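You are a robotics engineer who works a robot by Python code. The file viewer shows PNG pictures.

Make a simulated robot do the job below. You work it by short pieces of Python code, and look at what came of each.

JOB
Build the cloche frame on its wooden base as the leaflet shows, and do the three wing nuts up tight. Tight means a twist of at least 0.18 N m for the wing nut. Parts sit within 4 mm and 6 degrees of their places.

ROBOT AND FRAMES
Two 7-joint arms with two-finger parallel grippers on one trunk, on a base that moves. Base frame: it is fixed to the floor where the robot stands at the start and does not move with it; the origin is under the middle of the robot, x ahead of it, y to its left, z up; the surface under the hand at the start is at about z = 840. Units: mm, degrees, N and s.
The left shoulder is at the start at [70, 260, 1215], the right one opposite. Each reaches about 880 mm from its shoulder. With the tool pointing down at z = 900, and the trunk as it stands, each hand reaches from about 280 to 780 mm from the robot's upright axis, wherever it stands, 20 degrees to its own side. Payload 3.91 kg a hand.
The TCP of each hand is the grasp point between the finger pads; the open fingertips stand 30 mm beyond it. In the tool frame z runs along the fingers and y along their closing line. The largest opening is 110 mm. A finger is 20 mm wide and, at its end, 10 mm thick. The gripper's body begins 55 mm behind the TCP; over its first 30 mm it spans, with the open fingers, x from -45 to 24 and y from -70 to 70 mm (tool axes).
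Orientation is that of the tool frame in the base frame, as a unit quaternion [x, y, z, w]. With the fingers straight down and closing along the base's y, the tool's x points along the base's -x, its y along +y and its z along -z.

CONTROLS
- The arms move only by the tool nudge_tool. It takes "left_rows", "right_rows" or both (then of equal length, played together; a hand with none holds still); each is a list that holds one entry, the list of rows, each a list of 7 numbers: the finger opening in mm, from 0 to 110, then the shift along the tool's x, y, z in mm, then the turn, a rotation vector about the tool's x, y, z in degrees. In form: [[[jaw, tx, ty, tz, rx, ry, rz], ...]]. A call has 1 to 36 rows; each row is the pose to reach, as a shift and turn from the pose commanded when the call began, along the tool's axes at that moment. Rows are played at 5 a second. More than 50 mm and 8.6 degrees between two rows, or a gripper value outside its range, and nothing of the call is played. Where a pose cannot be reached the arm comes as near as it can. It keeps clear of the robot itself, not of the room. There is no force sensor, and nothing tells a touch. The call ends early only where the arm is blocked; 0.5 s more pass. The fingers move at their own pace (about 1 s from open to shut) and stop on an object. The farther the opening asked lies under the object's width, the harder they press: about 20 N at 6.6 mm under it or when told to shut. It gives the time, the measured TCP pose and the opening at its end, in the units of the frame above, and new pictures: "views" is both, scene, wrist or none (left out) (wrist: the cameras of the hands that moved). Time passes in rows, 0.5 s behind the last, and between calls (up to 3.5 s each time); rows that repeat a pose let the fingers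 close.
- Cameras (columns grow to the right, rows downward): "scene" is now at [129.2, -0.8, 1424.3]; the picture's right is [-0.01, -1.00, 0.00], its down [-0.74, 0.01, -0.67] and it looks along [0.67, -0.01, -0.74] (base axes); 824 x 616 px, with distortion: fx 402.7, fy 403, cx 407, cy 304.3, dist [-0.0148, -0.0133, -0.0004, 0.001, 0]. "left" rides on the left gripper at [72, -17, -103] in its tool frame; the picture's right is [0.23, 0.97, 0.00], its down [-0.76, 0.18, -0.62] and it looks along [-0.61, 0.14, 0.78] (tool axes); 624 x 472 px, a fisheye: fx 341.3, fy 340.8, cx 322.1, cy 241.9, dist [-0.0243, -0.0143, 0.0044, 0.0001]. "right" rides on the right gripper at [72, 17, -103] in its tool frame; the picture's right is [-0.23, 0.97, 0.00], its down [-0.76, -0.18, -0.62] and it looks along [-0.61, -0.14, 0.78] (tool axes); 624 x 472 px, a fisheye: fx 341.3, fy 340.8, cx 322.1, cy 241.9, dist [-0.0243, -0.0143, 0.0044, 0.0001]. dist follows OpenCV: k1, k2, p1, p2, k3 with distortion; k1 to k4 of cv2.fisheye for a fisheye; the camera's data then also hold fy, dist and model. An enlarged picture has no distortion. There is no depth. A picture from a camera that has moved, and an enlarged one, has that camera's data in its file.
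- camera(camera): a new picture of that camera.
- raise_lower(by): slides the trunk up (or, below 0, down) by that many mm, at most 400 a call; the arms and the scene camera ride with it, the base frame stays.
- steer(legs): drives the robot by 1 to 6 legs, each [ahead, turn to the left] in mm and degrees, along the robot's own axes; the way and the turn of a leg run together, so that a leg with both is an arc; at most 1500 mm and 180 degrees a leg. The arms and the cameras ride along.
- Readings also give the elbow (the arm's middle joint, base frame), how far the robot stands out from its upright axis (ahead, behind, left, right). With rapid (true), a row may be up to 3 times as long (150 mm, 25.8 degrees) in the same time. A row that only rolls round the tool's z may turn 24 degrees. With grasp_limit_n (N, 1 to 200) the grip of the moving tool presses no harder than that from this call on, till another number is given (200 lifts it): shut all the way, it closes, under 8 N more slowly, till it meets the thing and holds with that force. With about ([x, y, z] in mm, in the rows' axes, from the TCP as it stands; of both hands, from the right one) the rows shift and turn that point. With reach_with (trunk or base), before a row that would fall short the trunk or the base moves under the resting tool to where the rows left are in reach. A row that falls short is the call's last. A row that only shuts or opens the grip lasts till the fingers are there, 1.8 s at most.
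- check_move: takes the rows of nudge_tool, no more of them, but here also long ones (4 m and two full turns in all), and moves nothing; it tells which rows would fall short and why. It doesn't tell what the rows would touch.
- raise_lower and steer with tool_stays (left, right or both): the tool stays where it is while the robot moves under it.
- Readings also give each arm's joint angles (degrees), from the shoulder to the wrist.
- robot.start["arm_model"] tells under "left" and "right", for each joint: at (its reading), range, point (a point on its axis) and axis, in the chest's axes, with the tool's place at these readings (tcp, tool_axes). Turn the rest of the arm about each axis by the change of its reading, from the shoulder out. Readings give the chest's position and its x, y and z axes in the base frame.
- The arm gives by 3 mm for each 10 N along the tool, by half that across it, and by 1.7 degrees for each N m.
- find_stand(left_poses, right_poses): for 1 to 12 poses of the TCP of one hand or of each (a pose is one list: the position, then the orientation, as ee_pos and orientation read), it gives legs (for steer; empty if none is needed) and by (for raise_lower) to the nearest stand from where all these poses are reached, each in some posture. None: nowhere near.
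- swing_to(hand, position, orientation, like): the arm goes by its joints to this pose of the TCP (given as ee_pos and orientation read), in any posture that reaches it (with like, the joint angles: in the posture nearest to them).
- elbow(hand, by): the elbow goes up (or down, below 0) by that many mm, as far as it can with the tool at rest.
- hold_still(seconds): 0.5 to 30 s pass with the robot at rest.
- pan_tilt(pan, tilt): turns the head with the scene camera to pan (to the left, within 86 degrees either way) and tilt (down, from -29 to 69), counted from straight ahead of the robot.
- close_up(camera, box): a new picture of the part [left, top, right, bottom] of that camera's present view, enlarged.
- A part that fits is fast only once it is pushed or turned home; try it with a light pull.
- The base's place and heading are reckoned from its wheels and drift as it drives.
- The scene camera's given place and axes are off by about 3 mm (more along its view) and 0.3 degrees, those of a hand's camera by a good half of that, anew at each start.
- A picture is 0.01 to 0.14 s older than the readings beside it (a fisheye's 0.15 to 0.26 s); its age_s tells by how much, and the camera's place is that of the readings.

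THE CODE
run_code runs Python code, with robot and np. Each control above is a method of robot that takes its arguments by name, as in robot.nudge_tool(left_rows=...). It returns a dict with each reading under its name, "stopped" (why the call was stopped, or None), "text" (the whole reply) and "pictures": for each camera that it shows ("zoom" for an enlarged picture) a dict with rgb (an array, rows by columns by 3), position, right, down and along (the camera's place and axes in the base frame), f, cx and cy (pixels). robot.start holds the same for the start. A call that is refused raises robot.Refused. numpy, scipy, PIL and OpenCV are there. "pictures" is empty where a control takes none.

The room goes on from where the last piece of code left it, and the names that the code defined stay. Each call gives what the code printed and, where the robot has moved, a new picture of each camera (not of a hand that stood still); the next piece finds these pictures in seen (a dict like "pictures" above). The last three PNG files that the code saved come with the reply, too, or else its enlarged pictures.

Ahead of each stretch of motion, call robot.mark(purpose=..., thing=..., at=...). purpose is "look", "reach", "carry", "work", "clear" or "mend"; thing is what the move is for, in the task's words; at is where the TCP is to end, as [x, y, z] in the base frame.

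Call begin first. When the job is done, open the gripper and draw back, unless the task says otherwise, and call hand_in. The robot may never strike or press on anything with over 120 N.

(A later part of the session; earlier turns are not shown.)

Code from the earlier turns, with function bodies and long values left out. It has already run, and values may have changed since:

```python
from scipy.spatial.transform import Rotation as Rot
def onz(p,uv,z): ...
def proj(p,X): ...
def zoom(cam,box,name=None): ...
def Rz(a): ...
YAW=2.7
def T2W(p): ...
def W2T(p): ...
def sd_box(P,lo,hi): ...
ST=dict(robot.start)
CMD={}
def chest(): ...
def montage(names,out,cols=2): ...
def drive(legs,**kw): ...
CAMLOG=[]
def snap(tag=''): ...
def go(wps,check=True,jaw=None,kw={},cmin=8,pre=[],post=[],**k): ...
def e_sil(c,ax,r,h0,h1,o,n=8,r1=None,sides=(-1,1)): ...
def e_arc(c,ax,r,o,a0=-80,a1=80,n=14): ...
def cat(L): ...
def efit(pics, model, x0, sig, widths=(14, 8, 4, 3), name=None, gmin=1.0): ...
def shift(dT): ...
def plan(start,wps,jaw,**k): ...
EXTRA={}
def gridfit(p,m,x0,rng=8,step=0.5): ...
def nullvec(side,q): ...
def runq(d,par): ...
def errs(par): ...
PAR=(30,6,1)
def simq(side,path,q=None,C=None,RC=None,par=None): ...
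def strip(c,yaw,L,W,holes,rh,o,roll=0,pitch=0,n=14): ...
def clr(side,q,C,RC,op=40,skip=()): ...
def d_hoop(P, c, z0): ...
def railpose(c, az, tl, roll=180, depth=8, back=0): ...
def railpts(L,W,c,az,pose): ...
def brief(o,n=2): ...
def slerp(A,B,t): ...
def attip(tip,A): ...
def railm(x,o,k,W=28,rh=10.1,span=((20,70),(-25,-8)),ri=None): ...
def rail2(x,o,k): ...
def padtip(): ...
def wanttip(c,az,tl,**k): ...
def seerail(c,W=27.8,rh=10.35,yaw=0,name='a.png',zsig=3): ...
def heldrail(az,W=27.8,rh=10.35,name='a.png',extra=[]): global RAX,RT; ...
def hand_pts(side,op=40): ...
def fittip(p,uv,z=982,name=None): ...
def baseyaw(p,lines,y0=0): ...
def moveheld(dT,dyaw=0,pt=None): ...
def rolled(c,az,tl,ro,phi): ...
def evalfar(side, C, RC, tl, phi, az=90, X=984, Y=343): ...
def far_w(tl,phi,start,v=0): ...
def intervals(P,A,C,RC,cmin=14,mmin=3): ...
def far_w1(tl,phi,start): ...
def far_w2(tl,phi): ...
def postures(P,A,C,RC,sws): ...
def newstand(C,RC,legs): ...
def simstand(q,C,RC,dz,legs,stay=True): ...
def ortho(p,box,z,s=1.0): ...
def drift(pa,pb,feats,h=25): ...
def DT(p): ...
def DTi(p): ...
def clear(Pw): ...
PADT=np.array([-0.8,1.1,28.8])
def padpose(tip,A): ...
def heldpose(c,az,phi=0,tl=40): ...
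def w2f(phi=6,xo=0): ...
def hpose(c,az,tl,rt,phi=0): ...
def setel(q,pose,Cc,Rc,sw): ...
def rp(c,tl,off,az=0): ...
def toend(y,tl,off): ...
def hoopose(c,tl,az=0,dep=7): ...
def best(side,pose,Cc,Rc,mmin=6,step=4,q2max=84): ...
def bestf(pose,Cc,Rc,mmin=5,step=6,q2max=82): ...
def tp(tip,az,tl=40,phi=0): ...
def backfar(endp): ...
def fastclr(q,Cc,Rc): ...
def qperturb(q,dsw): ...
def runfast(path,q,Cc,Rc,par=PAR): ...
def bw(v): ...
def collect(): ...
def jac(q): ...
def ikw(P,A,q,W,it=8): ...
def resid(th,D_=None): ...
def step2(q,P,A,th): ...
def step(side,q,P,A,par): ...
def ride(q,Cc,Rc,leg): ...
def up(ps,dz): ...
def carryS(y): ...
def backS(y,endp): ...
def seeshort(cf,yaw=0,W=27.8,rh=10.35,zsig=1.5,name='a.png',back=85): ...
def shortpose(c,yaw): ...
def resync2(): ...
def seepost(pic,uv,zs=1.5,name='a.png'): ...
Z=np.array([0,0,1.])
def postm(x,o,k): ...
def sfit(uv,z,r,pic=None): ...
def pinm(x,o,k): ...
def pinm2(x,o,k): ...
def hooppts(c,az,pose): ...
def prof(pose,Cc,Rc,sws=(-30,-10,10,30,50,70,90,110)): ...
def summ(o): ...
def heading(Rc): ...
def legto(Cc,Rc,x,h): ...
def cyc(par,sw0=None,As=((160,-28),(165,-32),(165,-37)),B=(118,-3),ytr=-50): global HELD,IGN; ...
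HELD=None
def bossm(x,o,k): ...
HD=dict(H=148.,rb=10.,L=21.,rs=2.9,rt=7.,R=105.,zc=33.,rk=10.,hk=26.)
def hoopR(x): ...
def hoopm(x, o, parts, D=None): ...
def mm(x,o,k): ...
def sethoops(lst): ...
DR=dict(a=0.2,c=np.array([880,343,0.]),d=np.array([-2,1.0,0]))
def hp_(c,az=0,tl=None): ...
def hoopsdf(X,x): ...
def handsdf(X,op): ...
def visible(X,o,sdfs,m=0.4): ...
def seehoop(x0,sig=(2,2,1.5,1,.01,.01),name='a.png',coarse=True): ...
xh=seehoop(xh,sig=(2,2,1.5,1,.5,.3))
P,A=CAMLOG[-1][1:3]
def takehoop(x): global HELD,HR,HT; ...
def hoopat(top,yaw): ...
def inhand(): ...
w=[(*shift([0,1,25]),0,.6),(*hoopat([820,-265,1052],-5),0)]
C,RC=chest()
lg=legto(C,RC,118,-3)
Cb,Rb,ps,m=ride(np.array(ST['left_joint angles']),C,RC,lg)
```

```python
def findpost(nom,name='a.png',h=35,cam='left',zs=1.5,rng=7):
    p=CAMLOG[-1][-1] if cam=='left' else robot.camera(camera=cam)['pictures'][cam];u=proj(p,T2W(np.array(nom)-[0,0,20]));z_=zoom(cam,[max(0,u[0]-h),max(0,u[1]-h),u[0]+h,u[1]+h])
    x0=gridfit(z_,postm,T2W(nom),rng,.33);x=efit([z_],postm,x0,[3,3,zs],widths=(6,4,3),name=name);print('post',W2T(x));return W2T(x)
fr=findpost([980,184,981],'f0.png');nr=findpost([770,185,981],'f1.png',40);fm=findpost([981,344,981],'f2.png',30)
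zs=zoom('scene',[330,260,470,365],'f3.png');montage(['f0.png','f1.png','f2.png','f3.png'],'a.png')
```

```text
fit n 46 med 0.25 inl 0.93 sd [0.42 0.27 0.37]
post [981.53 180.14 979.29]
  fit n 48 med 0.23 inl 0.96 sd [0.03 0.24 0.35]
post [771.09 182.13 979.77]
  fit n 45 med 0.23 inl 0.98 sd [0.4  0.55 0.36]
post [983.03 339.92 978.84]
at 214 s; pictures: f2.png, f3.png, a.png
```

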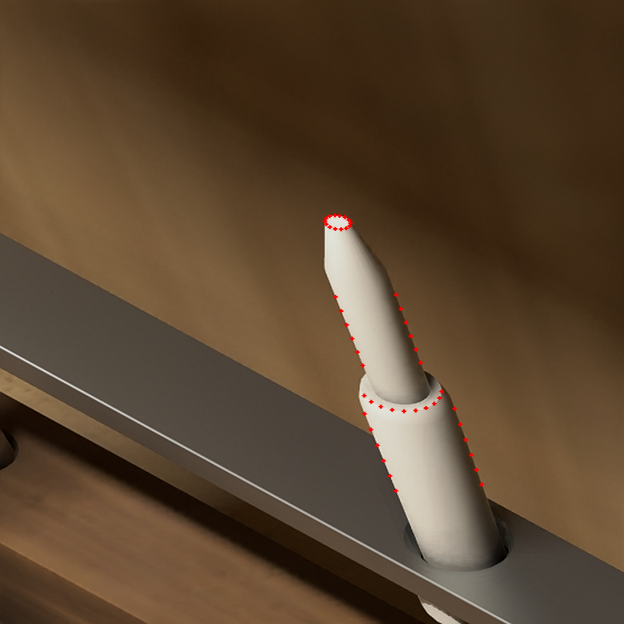

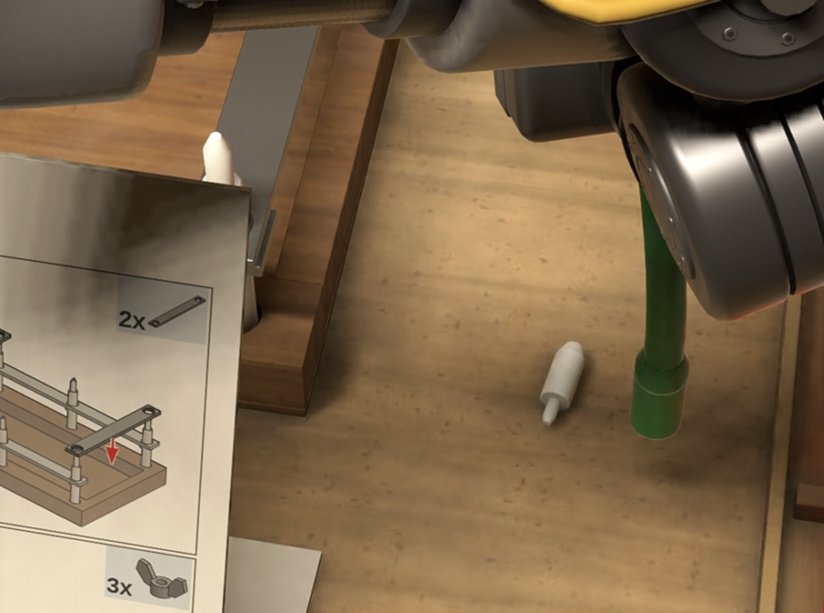

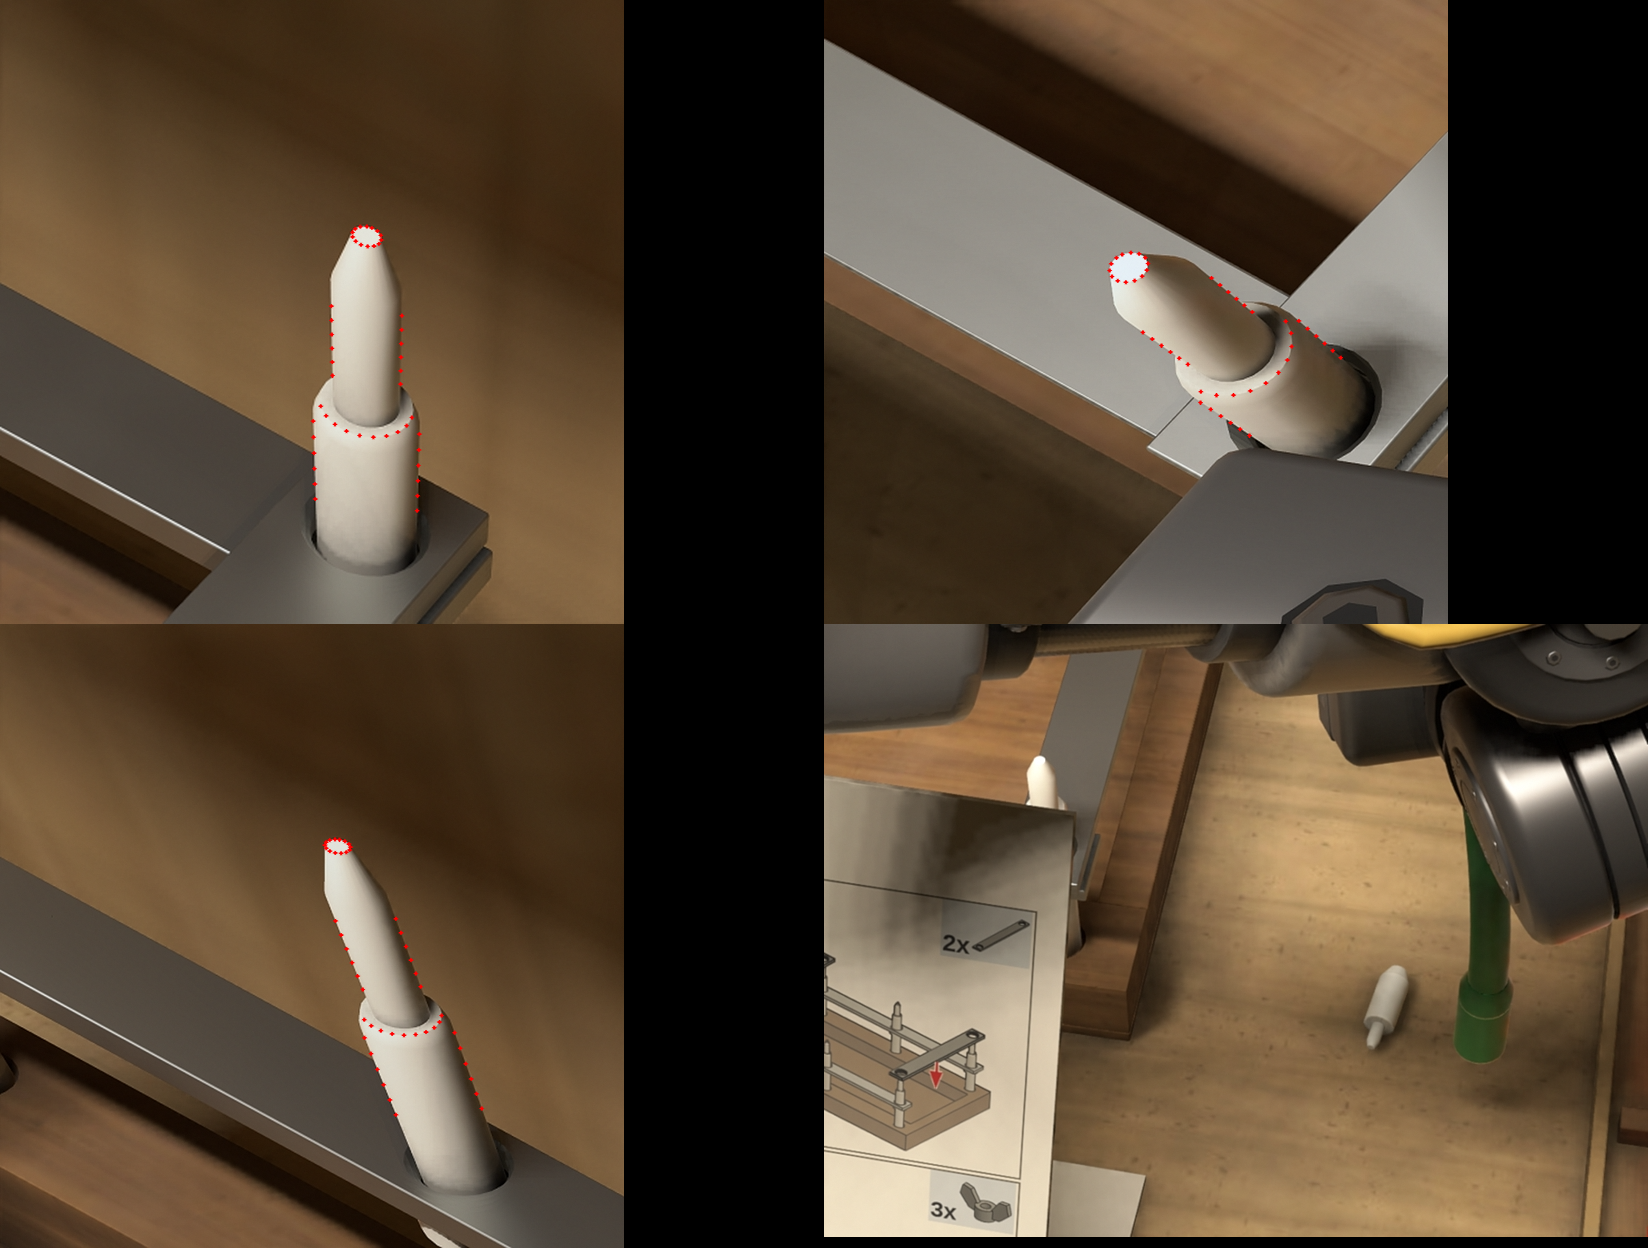

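```python
xi=inhand();R=hoopR(xi);nf=W2T(xi[:3]+R@[-105,0,-148]);so=W2T(onz(zs,[216,136],nr[2]))-nr;print('scene offset at NR',so)
fm_=lambda x,o,k:cat([e_arc(x[:3],Z,9.25,o,-85,85,16),e_sil(x[:3],Z,9.25,3,22,o,6)])
x=efit([zs],fm_,gridfit(zs,fm_,T2W(nf+so),8,.33),[3,3,.01],widths=(6,4,3),name='a.png');print('near foot scene',W2T(x)-so,'model',nf)
def setframe(cM,yaw):
    global DR
    DR=dict(a=yaw+0.5,c=np.array([879,343,0.]),d=np.array([cM[0]-879,cM[1]-343,0]))
setframe([878,340.9],-.54)
zt=979.8+148
w=[(*hoopat([858,85,zt+2],6),0),(*hoopat([873,150,zt+10],0),0),(*hoopat([878.5,438,zt+9],-.5),0),(*hoopat([879,446,zt+8],-.5),0,.12)]
for par in(PAR,'th'):o=simq('left',plan(CMD['left'],w,0,v=34),par=par);brief(o,1)
```

```text
scene offset at NR [-0.34  2.84  0.  ]
  fit n 28 med 0.34 inl 0.96 sd [0.11 0.09 0.01]
near foot scene [726.31  15.77 906.06] model [726.62  14.97 906.06]
    75body/leaf 70body/leaf 50cam/lamp 29cam/lamp 18cam/lamp 13cam/lamp 4held/postFR 12cam/lamp 12cam/lamp 12cam/lamp 11held/postNM 4held/postNM 12cam/lamp 12cam/lamp 12cam/lamp 13cam/lamp 13cam/lamp 13cam/lamp
    end [  91.   61. -123.   86.   -2.  -25.  -72.] sw27 maxerr 0.0 min margin 19 min (4.1, 'held', 'postNM')
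    75body/leaf 70body/leaf 50cam/lamp 29cam/lamp 18cam/lamp 13cam/lamp 4held/postFR 12cam/lamp 12cam/lamp 12cam/lamp 11held/postNM 4held/postNM 12cam/lamp 12cam/lamp 12cam/lamp 13cam/lamp 13cam/lamp 13cam/lamp
    end [  93.   60. -126.   86.   -1.  -25.  -70.] sw29 maxerr 0.0 min margin 19 min (4.1, 'held', 'postNM')
at 214 s; pictures: a.png
```

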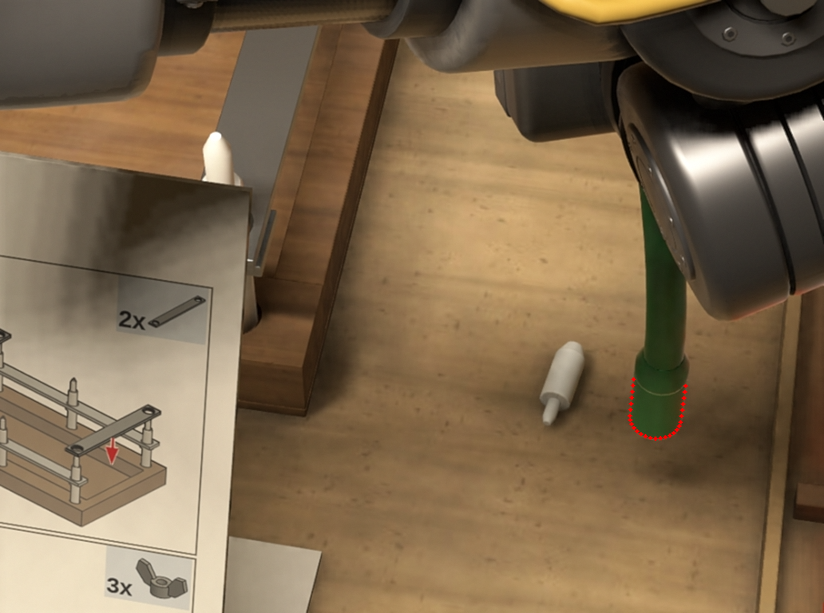

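```python
r=go(w,v=34,cmin=3)
p=snap('hoop0 short of pins');xi=inhand();fl=findpost([984.5,500,980],'a.png',32);zs=zoom('scene',[140,170,290,290],'b.png')
R=hoopR(xi);print('feet',W2T(xi[:3]+R@[105,0,-148]),W2T(xi[:3]+R@[-105,0,-148]),xi[3:]-[YAW,0,0])
```

```text
18 rows; sim end [  91.   61. -123.   86.   -2.  -25.  -72.] sw27 min (4.1, 'held', 'postNM') every row is in reach
t 217.8 left tipT [ 888.39  445.66 1123.82] err [ 1.02 -1.24  0.76] [0.11, 0.06, -0.26] open 19.0 q [90.6, 61.1, -122.7, 86.3, -1.7, -25.4, -72.0] sw 27 clr (12.7, 'cam', 'lamp') cz 1410.6 stopped None
cam-cmd [-0.04 -2.55  1.16] [ 0.05 -0.04 -0.11] cam-meas [-1.07 -1.31  0.39] [-0.06 -0.1   0.15]
  fit n 47 med 0.41 inl 0.94 sd [0.4  0.1  0.64]
post [985.33 495.42 979.74]
feet [984.07 442.43 989.05] [774.08 444.67 988.88] [-0.61  0.05 -0.05]
at 218 s; pictures: scene, left, a.png, b.png
```

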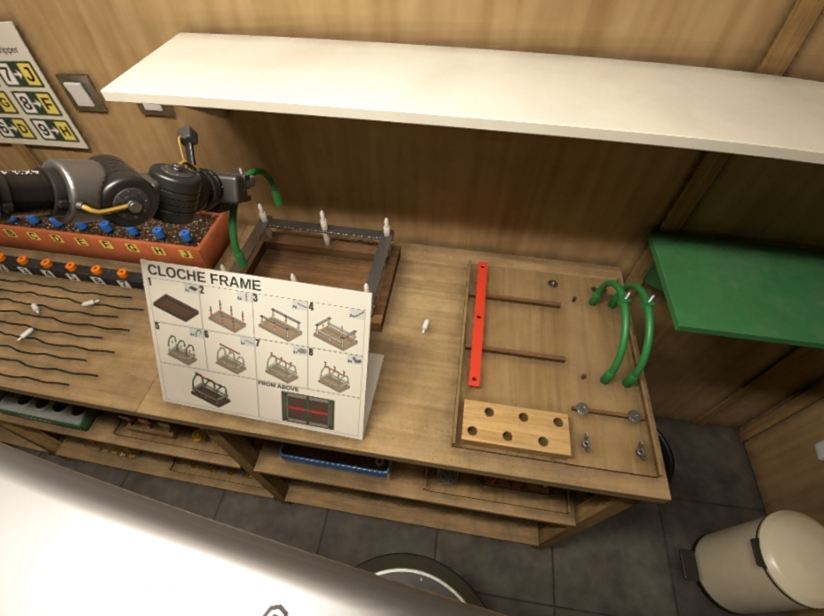

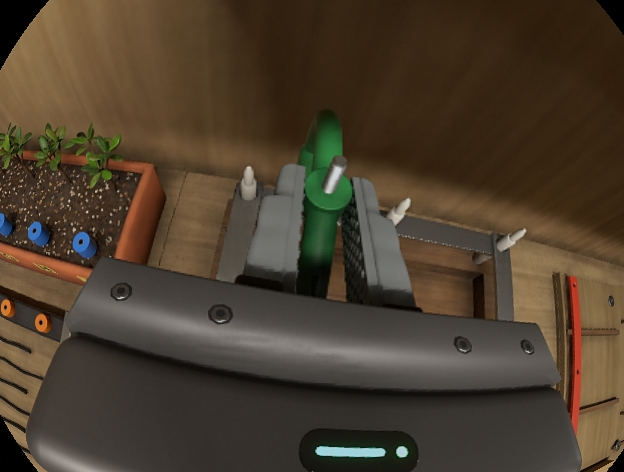

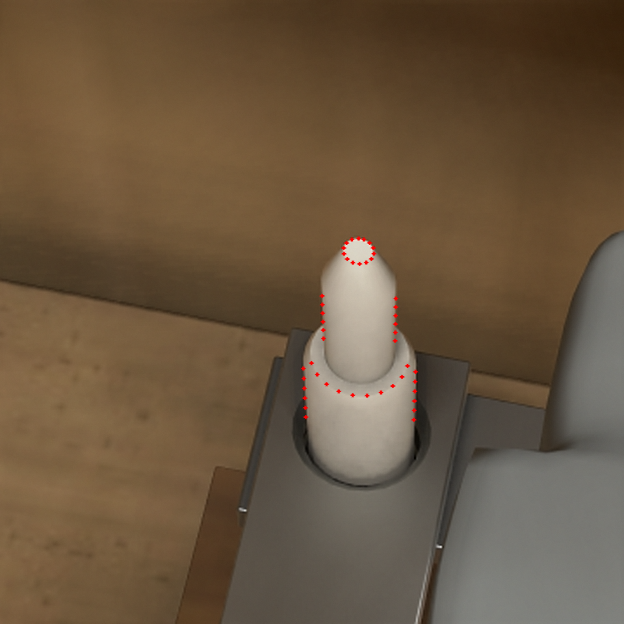

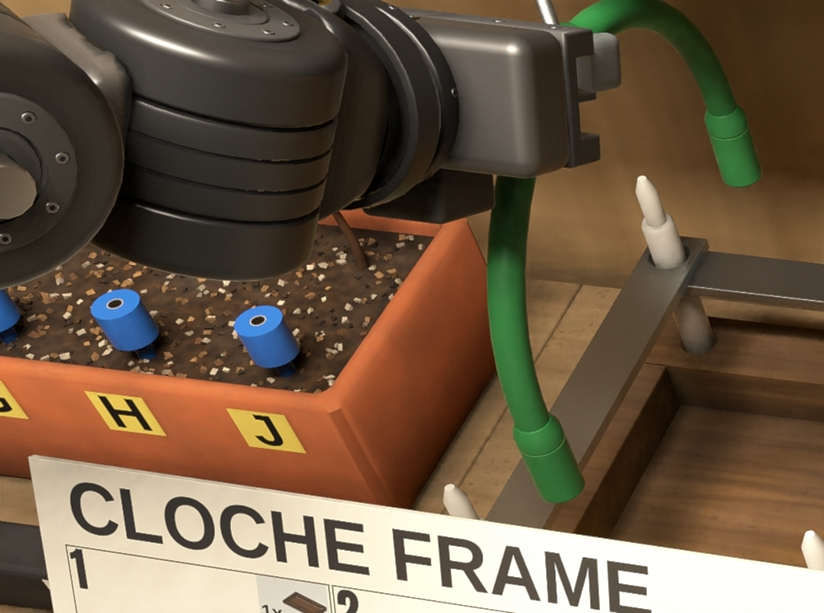

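```python
def footfit(pic,uv,z,name=None):
    x=efit([pic],fm_,gridfit(pic,fm_,onz(pic,uv,z),5,.33),[3,3,.01],widths=(6,4,3),name=name);return W2T(x)
def tipfit(pic,uv,z):
    m=lambda x,o,k:cat([e_arc(x[:3],Z,2,o,100,260,8),e_sil(x[:3],Z,5,-16,-10,o,4)]);x=efit([pic],m,gridfit(pic,m,onz(pic,uv,z),2,.25),[2,2,.01],widths=(4,3));return W2T(x)
zf=zoom('scene',[250,185,290,225],'f0.png');zn=zoom('scene',[212,240,256,280],'f1.png');montage(['f0.png','f1.png'],'a.png')
tf=tipfit(zf,proj(zf,onz(zs,[642,180],980)),980);tn=tipfit(zn,proj(zn,onz(zs,[450,488],980)),980)
for dz in(9.3,8):
    ff=footfit(zf,proj(zf,onz(zs,[741,173],980+dz)),980+dz,'b.png');nf=footfit(zn,proj(zn,onz(zs,[562,485],980+dz)),980+dz,'c.png');print(tf-ff,tn-nf)
fmm=findpost([983,336,980],'f0.png',25);print(fl-fmm)
```

```text
fit n 15 med 0.24 inl 0.80 sd [0.09 0.07 0.01]
  fit n 15 med 0.03 inl 1.00 sd [0.06 0.06 0.01]
  fit n 28 med 0.61 inl 0.75 sd [0.08 0.06 0.01]
  fit n 28 med 0.44 inl 0.89 sd [0.05 0.05 0.01]
[ 0.67 54.65 -9.3 ] [ 0.18 54.45 -9.3 ]
  fit n 26 med 0.62 inl 0.77 sd [0.08 0.06 0.01]
  fit n 28 med 0.43 inl 0.89 sd [0.05 0.05 0.01]
[-0.89 53.79 -8.  ] [-0.9  53.55 -8.  ]
  fit n 45 med 0.42 inl 0.93 sd [0.41 0.27 0.63]
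post [982.25 335.07 980.36]
[  3.08 160.34  -0.61]
at 218 s; pictures: b.png, c.png, f0.png
```

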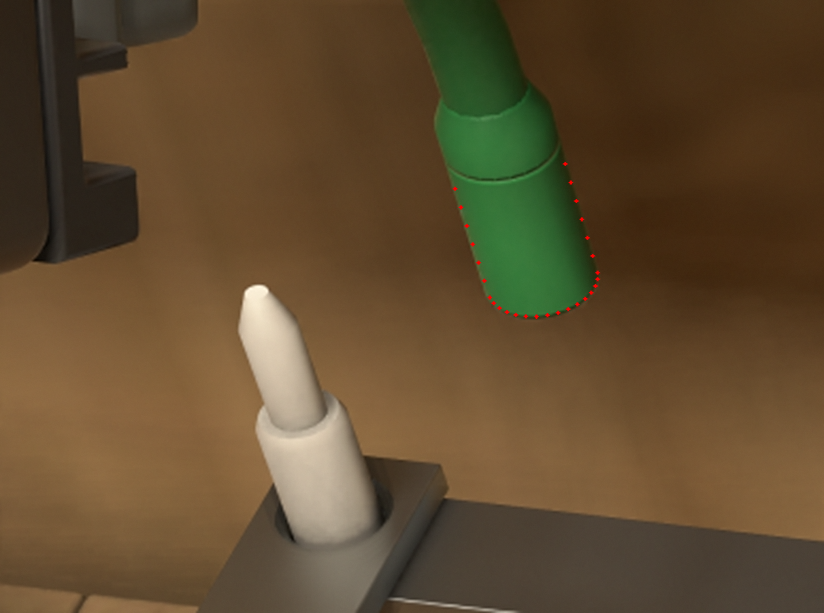

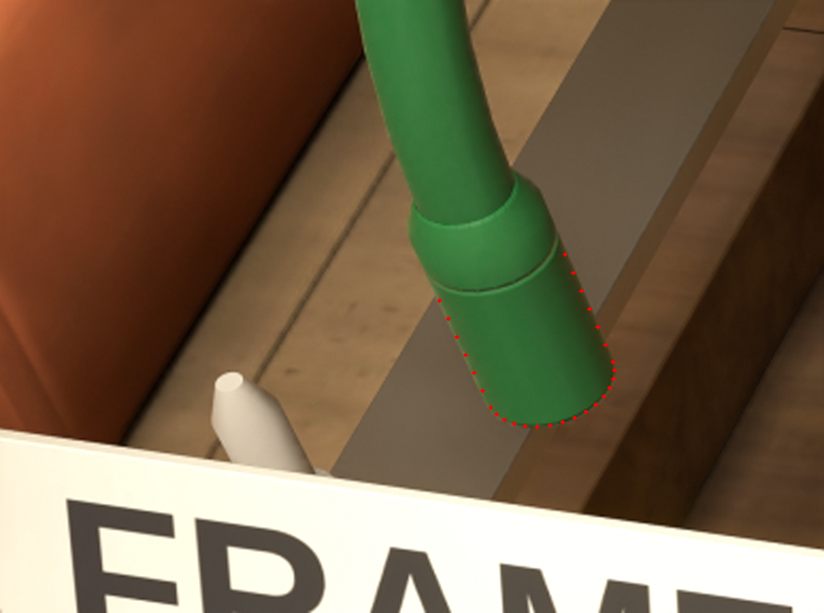

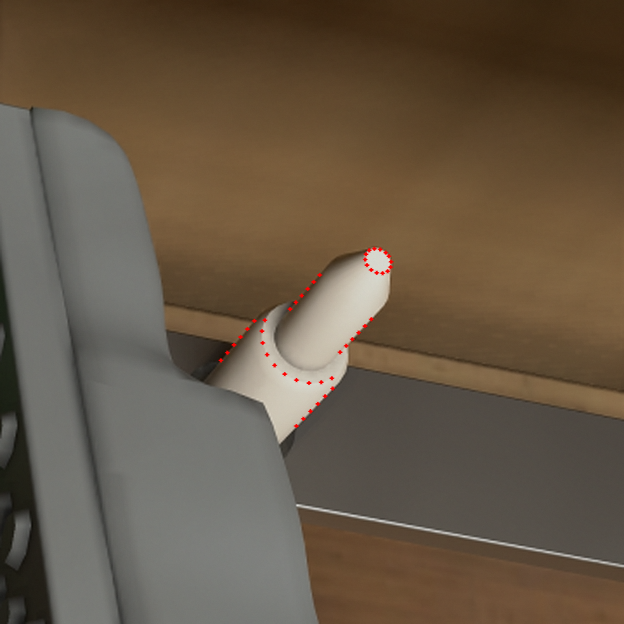

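```python
HELD0=HELD;HELD=None
r=go([(*shift([0.6,53.8,-2]),0),(*shift([0.6,53.8,-17]),0,.35)],v=16,blend=3,cmin=6)
p=snap('hoop0 entered');xi=inhand();x=seehoop(xi,sig=(1,1,1,1,.5,.3),coarse=False,name='c.png');print(xi[3:]-[YAW,0,0])
zf=zoom('scene',[240,185,280,225],'f0.png');zn=zoom('scene',[195,240,239,280],'f1.png');montage(['f0.png','f1.png'],'a.png')
```

```text
9 rows; sim end [  85.   63. -119.   78.    1.  -17.  -75.] sw27 min (13.9, 'cam', 'lamp') every row is in reach
t 220.0 left tipT [ 889.28  500.58 1107.62] err [ 1.31 -0.12  1.56] [0.11, 0.06, -0.26] open 19.0 q [86.7, 63.7, -120.4, 79.1, 0.9, -17.0, -74.9] sw 27 clr (29.9, 'cam', 'brk') cz 1406.6 stopped None
cam-cmd [-0.73 -0.62  1.74] [ 0.11 -0.05 -0.17] cam-meas [-2.04 -0.5   0.18] [ 0.   -0.1   0.09]
  fit n 63 med 0.37 inl 0.83 sd [0.08 0.02 0.12 0.06 0.06 0.04]
  fit n 64 med 0.37 inl 0.84 sd [0.09 0.02 0.13 0.06 0.06 0.04]
boss top [ 878.97  499.14 1120.41] yaw -0.76 roll 0.14 pitch -0.49 feet [985.23 498.1  973.31] [775.25 500.89 971.52]
[-0.67  0.11 -0.05]
at 220 s; pictures: scene, left, f0.png, f1.png, a.png
```

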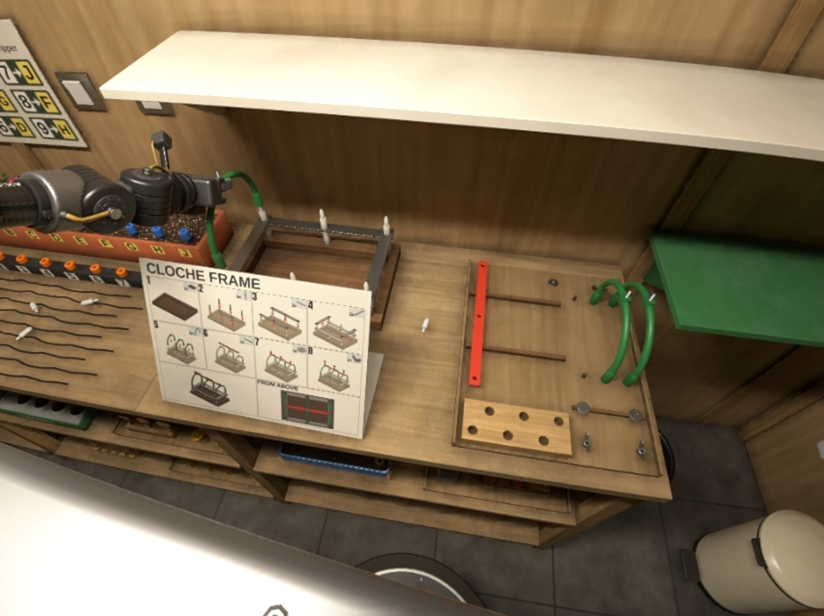

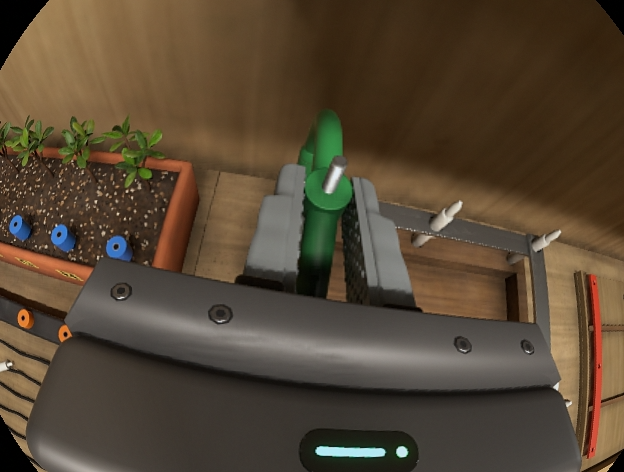

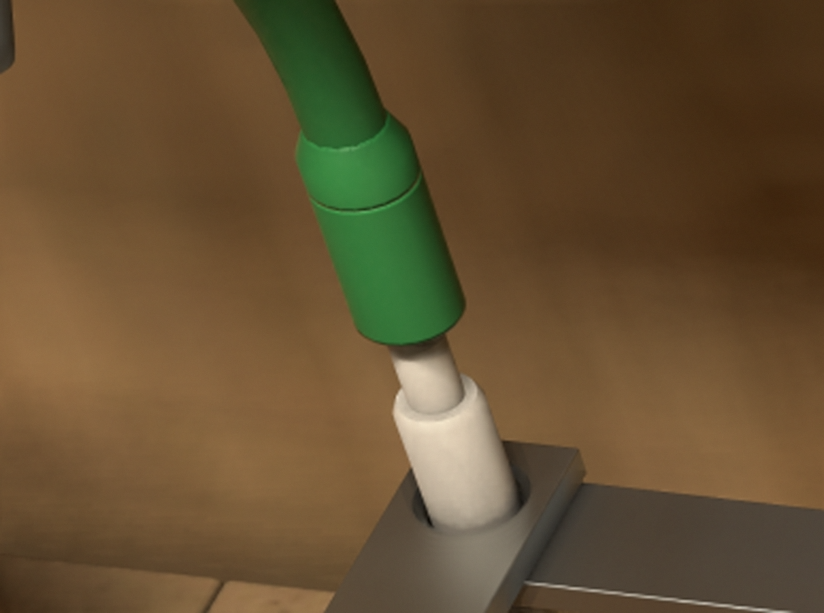

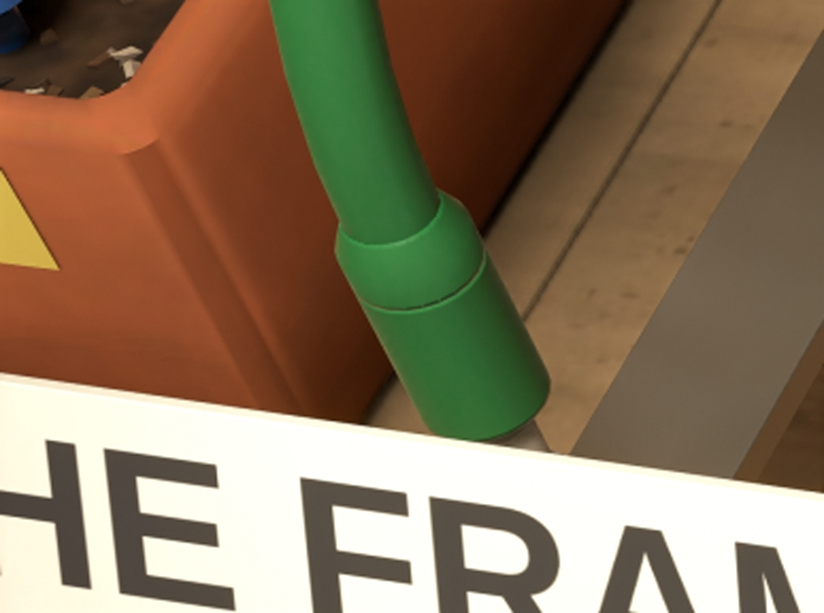

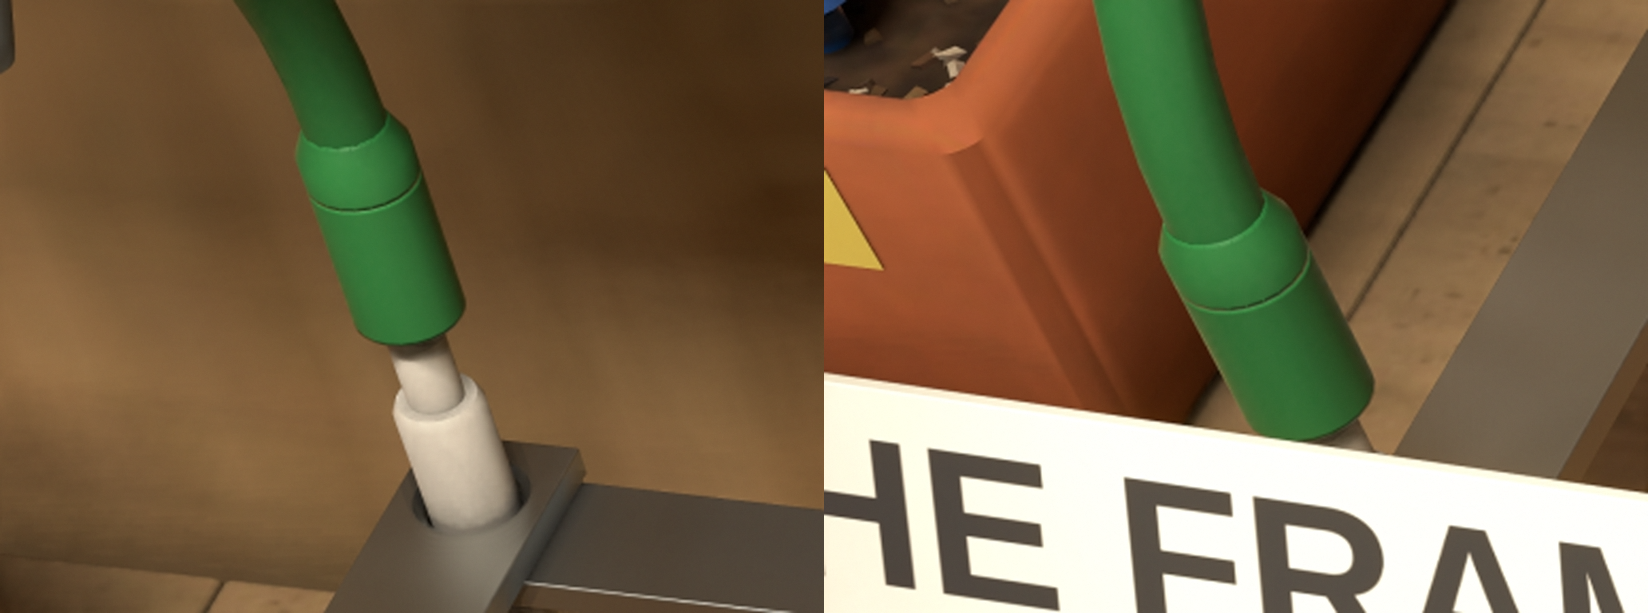

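```python
robot.mark(purpose='work',thing='first hoop',at=shift([0,0,-18])[0].round().tolist())
r=go([(*shift([0,0,-17]),0),(*shift([0,0,-23]),0,.4)],v=8,blend=2,cmin=6)
p=snap('hoop0 pressed');xi=inhand();x=seehoop(xi,sig=(1,1,1,1,.5,.3),coarse=False,name='c.png');print(W2T(xi[:3]),xi[3:]-[YAW,0,0])
zf=zoom('scene',[240,185,280,225],'a.png')
```

```text
6 rows; sim end [  82.   62. -119.   76.    4.  -16.  -75.] sw28 min (33.0, 'cam', 'brk') every row is in reach
t 221.4 left tipT [ 888.43  499.45 1088.71] err [ 0.36 -1.28  5.46] [0.06, -0.36, -0.16] open 19.0 q [83.4, 62.3, -120.3, 76.6, 4.1, -16.6, -74.9] sw 29 clr (40.2, 'w6', 'leaf') cz 1404.7 stopped None
cam-cmd [-0.   -0.68  4.75] [ 0.09 -0.36 -0.14] cam-meas [-0.36  0.6  -0.71] [ 0.03 -0.    0.02]
  fit n 64 med 0.38 inl 0.75 sd [0.08 0.02 0.12 0.06 0.06 0.04]
  fit n 64 med 0.33 inl 0.83 sd [0.09 0.02 0.13 0.05 0.06 0.04]
boss top [ 879.71  499.1  1100.56] yaw -0.73 roll 0.04 pitch -0.64 feet [986.34 497.86 953.73] [776.37 500.53 951.4 ]
[ 879.6   499.08 1100.67] [-0.64  0.07 -0.36]
at 221 s; pictures: scene, left, f1.png, c.png, a.png
```

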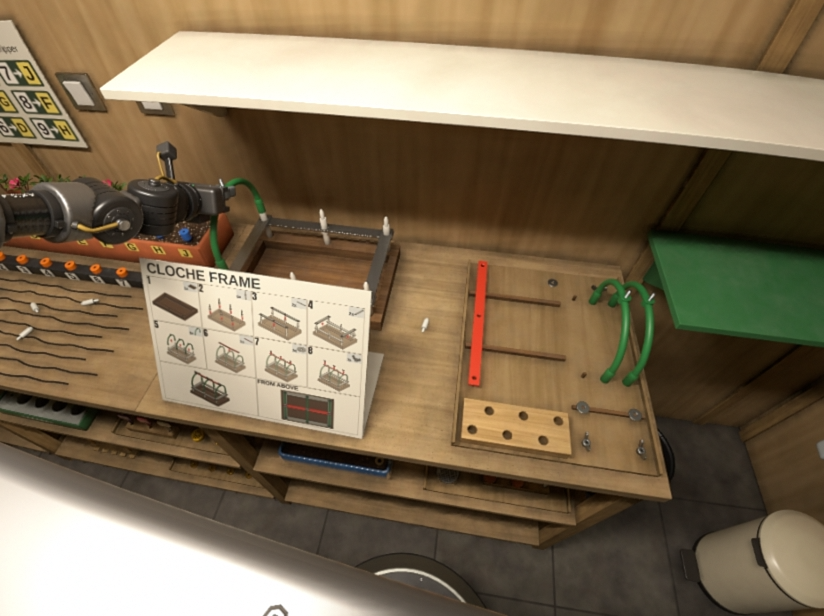

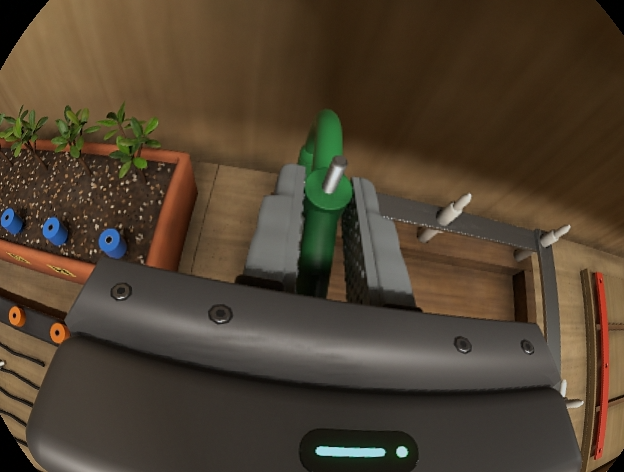

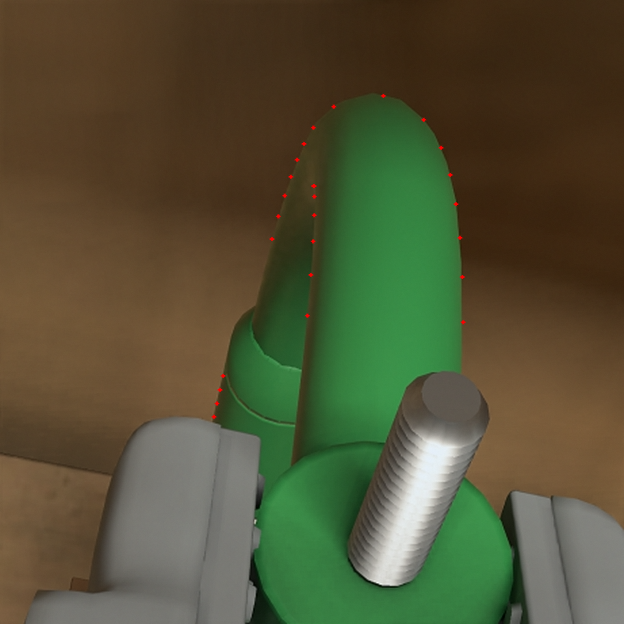

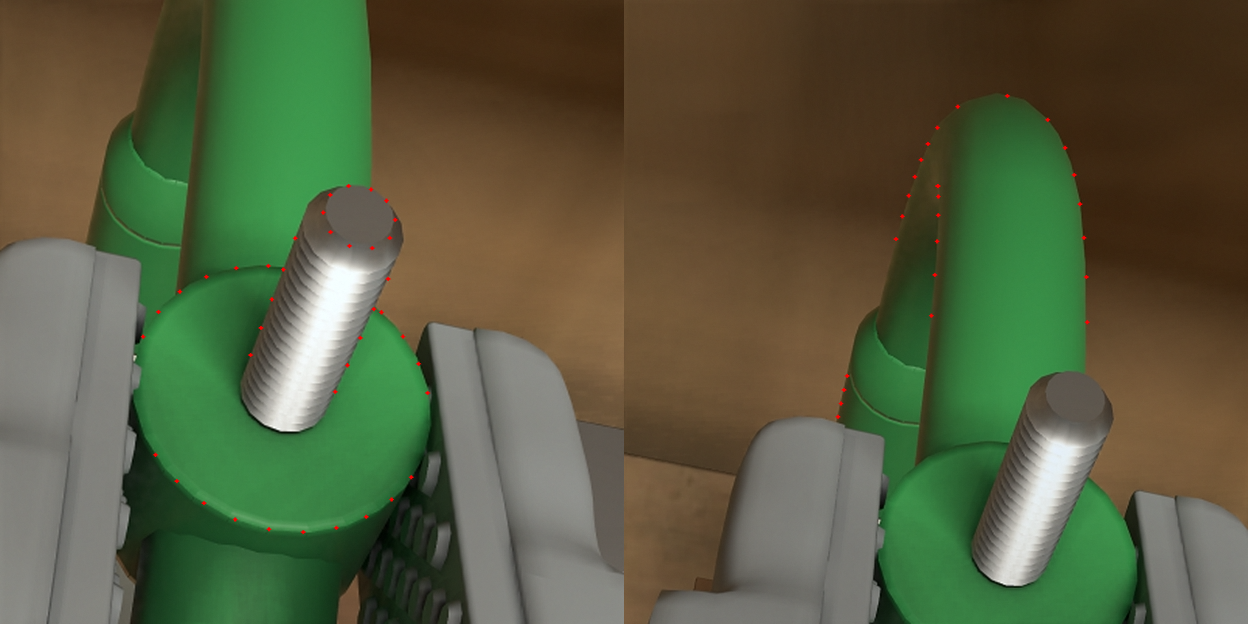

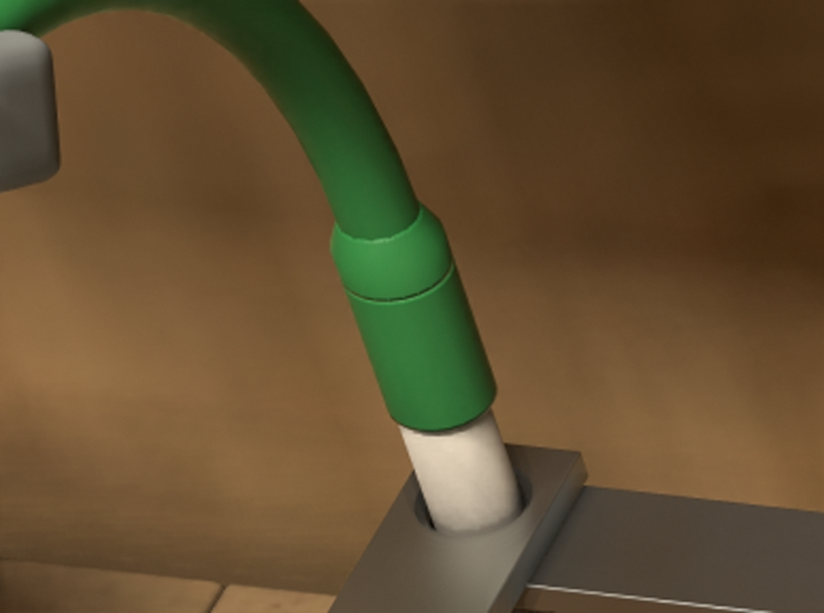

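```python
r=go([(*shift([0,0,8]),0)],v=5,cmin=6)
p=snap('hoop0 pulled');xi=inhand();print(W2T(xi[:3]));zf2=zoom('scene',[240,185,280,225],'b.png');montage(['a.png','b.png'],'c.png')
```

```text
4 rows; sim end [  83.   63. -119.   77.    3.  -16.  -75.] sw28 min (38.5, 'w6', 'leaf') every row is in reach
t 222.5 left tipT [ 888.12  499.92 1091.08] err [ 0.17 -0.87  0.06] [0.15, 0.15, -0.1] open 19.0 q [84.2, 62.7, -120.1, 77.3, 2.9, -16.6, -75.0] sw 28 clr (42.6, 'cam', 'brk') cz 1404.4 stopped None
cam-cmd [-0.1  -1.49 -0.4 ] [ 0.04  0.02 -0.16] cam-meas [-0.27 -0.62 -0.47] [-0.11 -0.14 -0.06]
[ 879.5   498.26 1103.39]
at 222 s; pictures: scene, b.png, c.png
```

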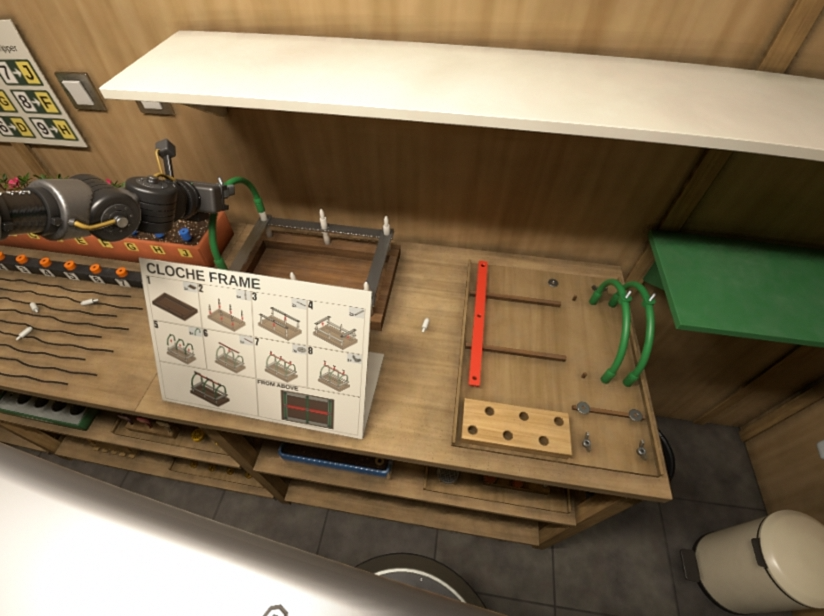

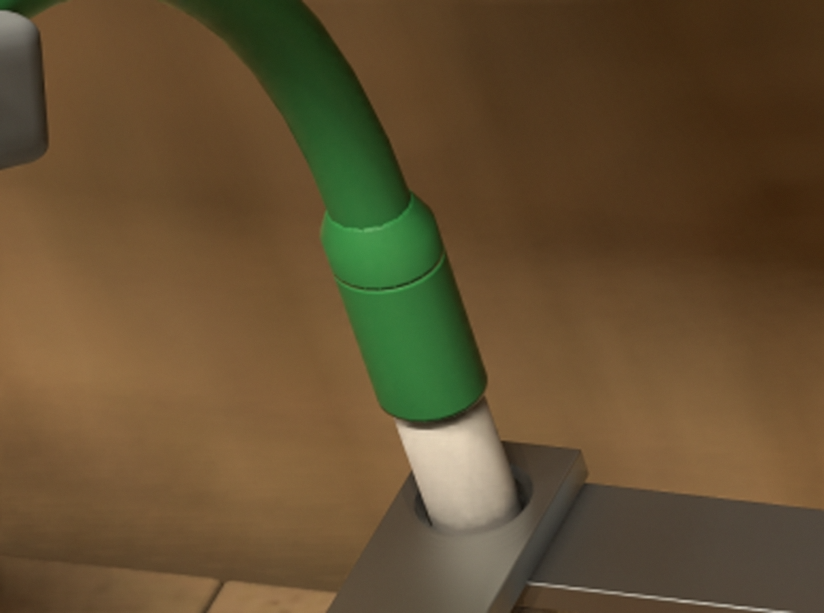

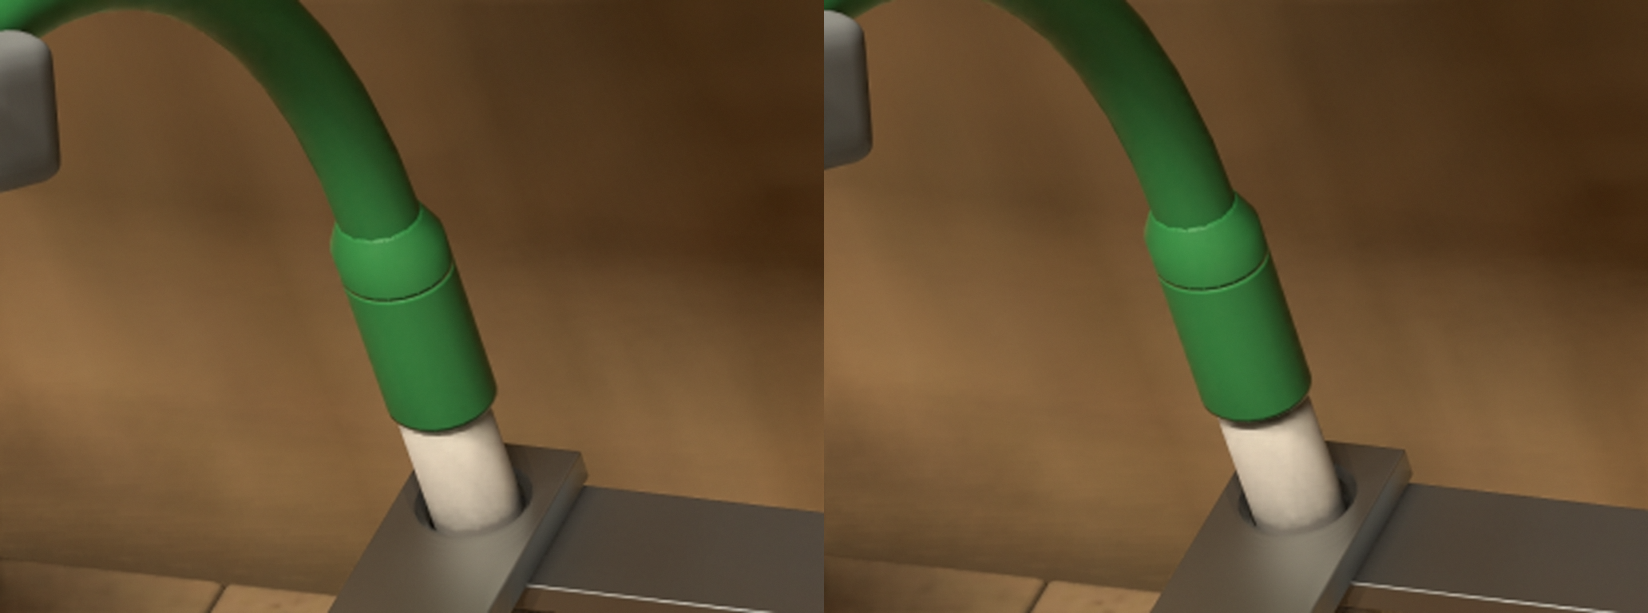

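```python
r=go([(*shift([0,0,-10]),0),(*shift([0,0,-3.5]),0)],v=5,blend=1,cmin=6)
p=snap('hoop0 home');xi=inhand();print(W2T(xi[:3]));zf2=zoom('scene',[240,185,280,225],'b.png')
C,RC=chest();P0,A0=CMD['left'];q0=np.array(ST['left_joint angles'])
LH={'L':W2T(xi[:3])};EXTRA['hoopL']=lambda P:d_hoop(P,(880.5,503),954.5)
w=[(P0+T2W([-12,0,18]),A0,32,.6),(*hp_([856,488,1133]),32),(*hp_([858,100,1115],0),32),(*hp_([845,40,1060],8),32)]
for par in(PAR,'th'):
    o=simq('left',plan((P0,A0),w,32,v=38,blend=15),par=par);brief(o,1);print(ride(o[-1][0],C,RC,legto(C,RC,165,-32))[3],W2T(ride(o[-1][0],C,RC,legto(C,RC,165,-32))[2][0]))
```

```text
6 rows; sim end [  83.   63. -118.   77.    3.  -17.  -76.] sw27 min (37.0, 'w6', 'leaf') every row is in reach
t 223.9 left tipT [ 887.64  500.34 1088.07] err [-0.41 -0.44  0.36] [0.16, -0.26, -0.1] open 19.0 q [83.4, 62.5, -119.9, 77.1, 3.9, -16.8, -75.2] sw 28 clr (41.0, 'w6', 'leaf') cz 1404.3 stopped None
cam-cmd [-0.66 -0.71  1.1 ] [ 0.21 -0.33 -0.14] cam-meas [-0.26 -0.27  0.73] [ 0.05 -0.07 -0.04]
[ 878.95  499.05 1101.5 ]
    5fing/hoopL 5fing/hoopL 12fing/hoopL 19cam/shelf 20cam/shelf 22cam/shelf 23cam/shelf 25cam/shelf 26cam/lamp 27cam/lamp 28cam/lamp 29cam/lamp 30cam/lamp 42cam/lamp 66cam/lamp 78w6/leaf 81w6/leaf
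    end [ 72.  12. -96.  78. -42. -73. -39.] sw7 maxerr 0.0 min margin 27 min (5.0, 'fing', 'hoopL')
(32.6, 'fing', 'hoop1') [ 800.81 -321.24 1070.78]
    5fing/hoopL 5fing/hoopL 12fing/hoopL 19cam/shelf 20cam/shelf 22cam/shelf 23cam/shelf 25cam/shelf 26cam/lamp 27cam/lamp 28cam/lamp 29cam/lamp 30cam/lamp 42cam/lamp 66cam/lamp 79w6/leaf 83w6/leaf
    end [ 73.  12. -97.  77. -44. -72. -37.] sw9 maxerr 0.0 min margin 27 min (5.0, 'fing', 'hoopL')
(32.6, 'fing', 'hoop1') [ 800.81 -321.24 1070.78]
at 224 s; pictures: scene, b.png
```

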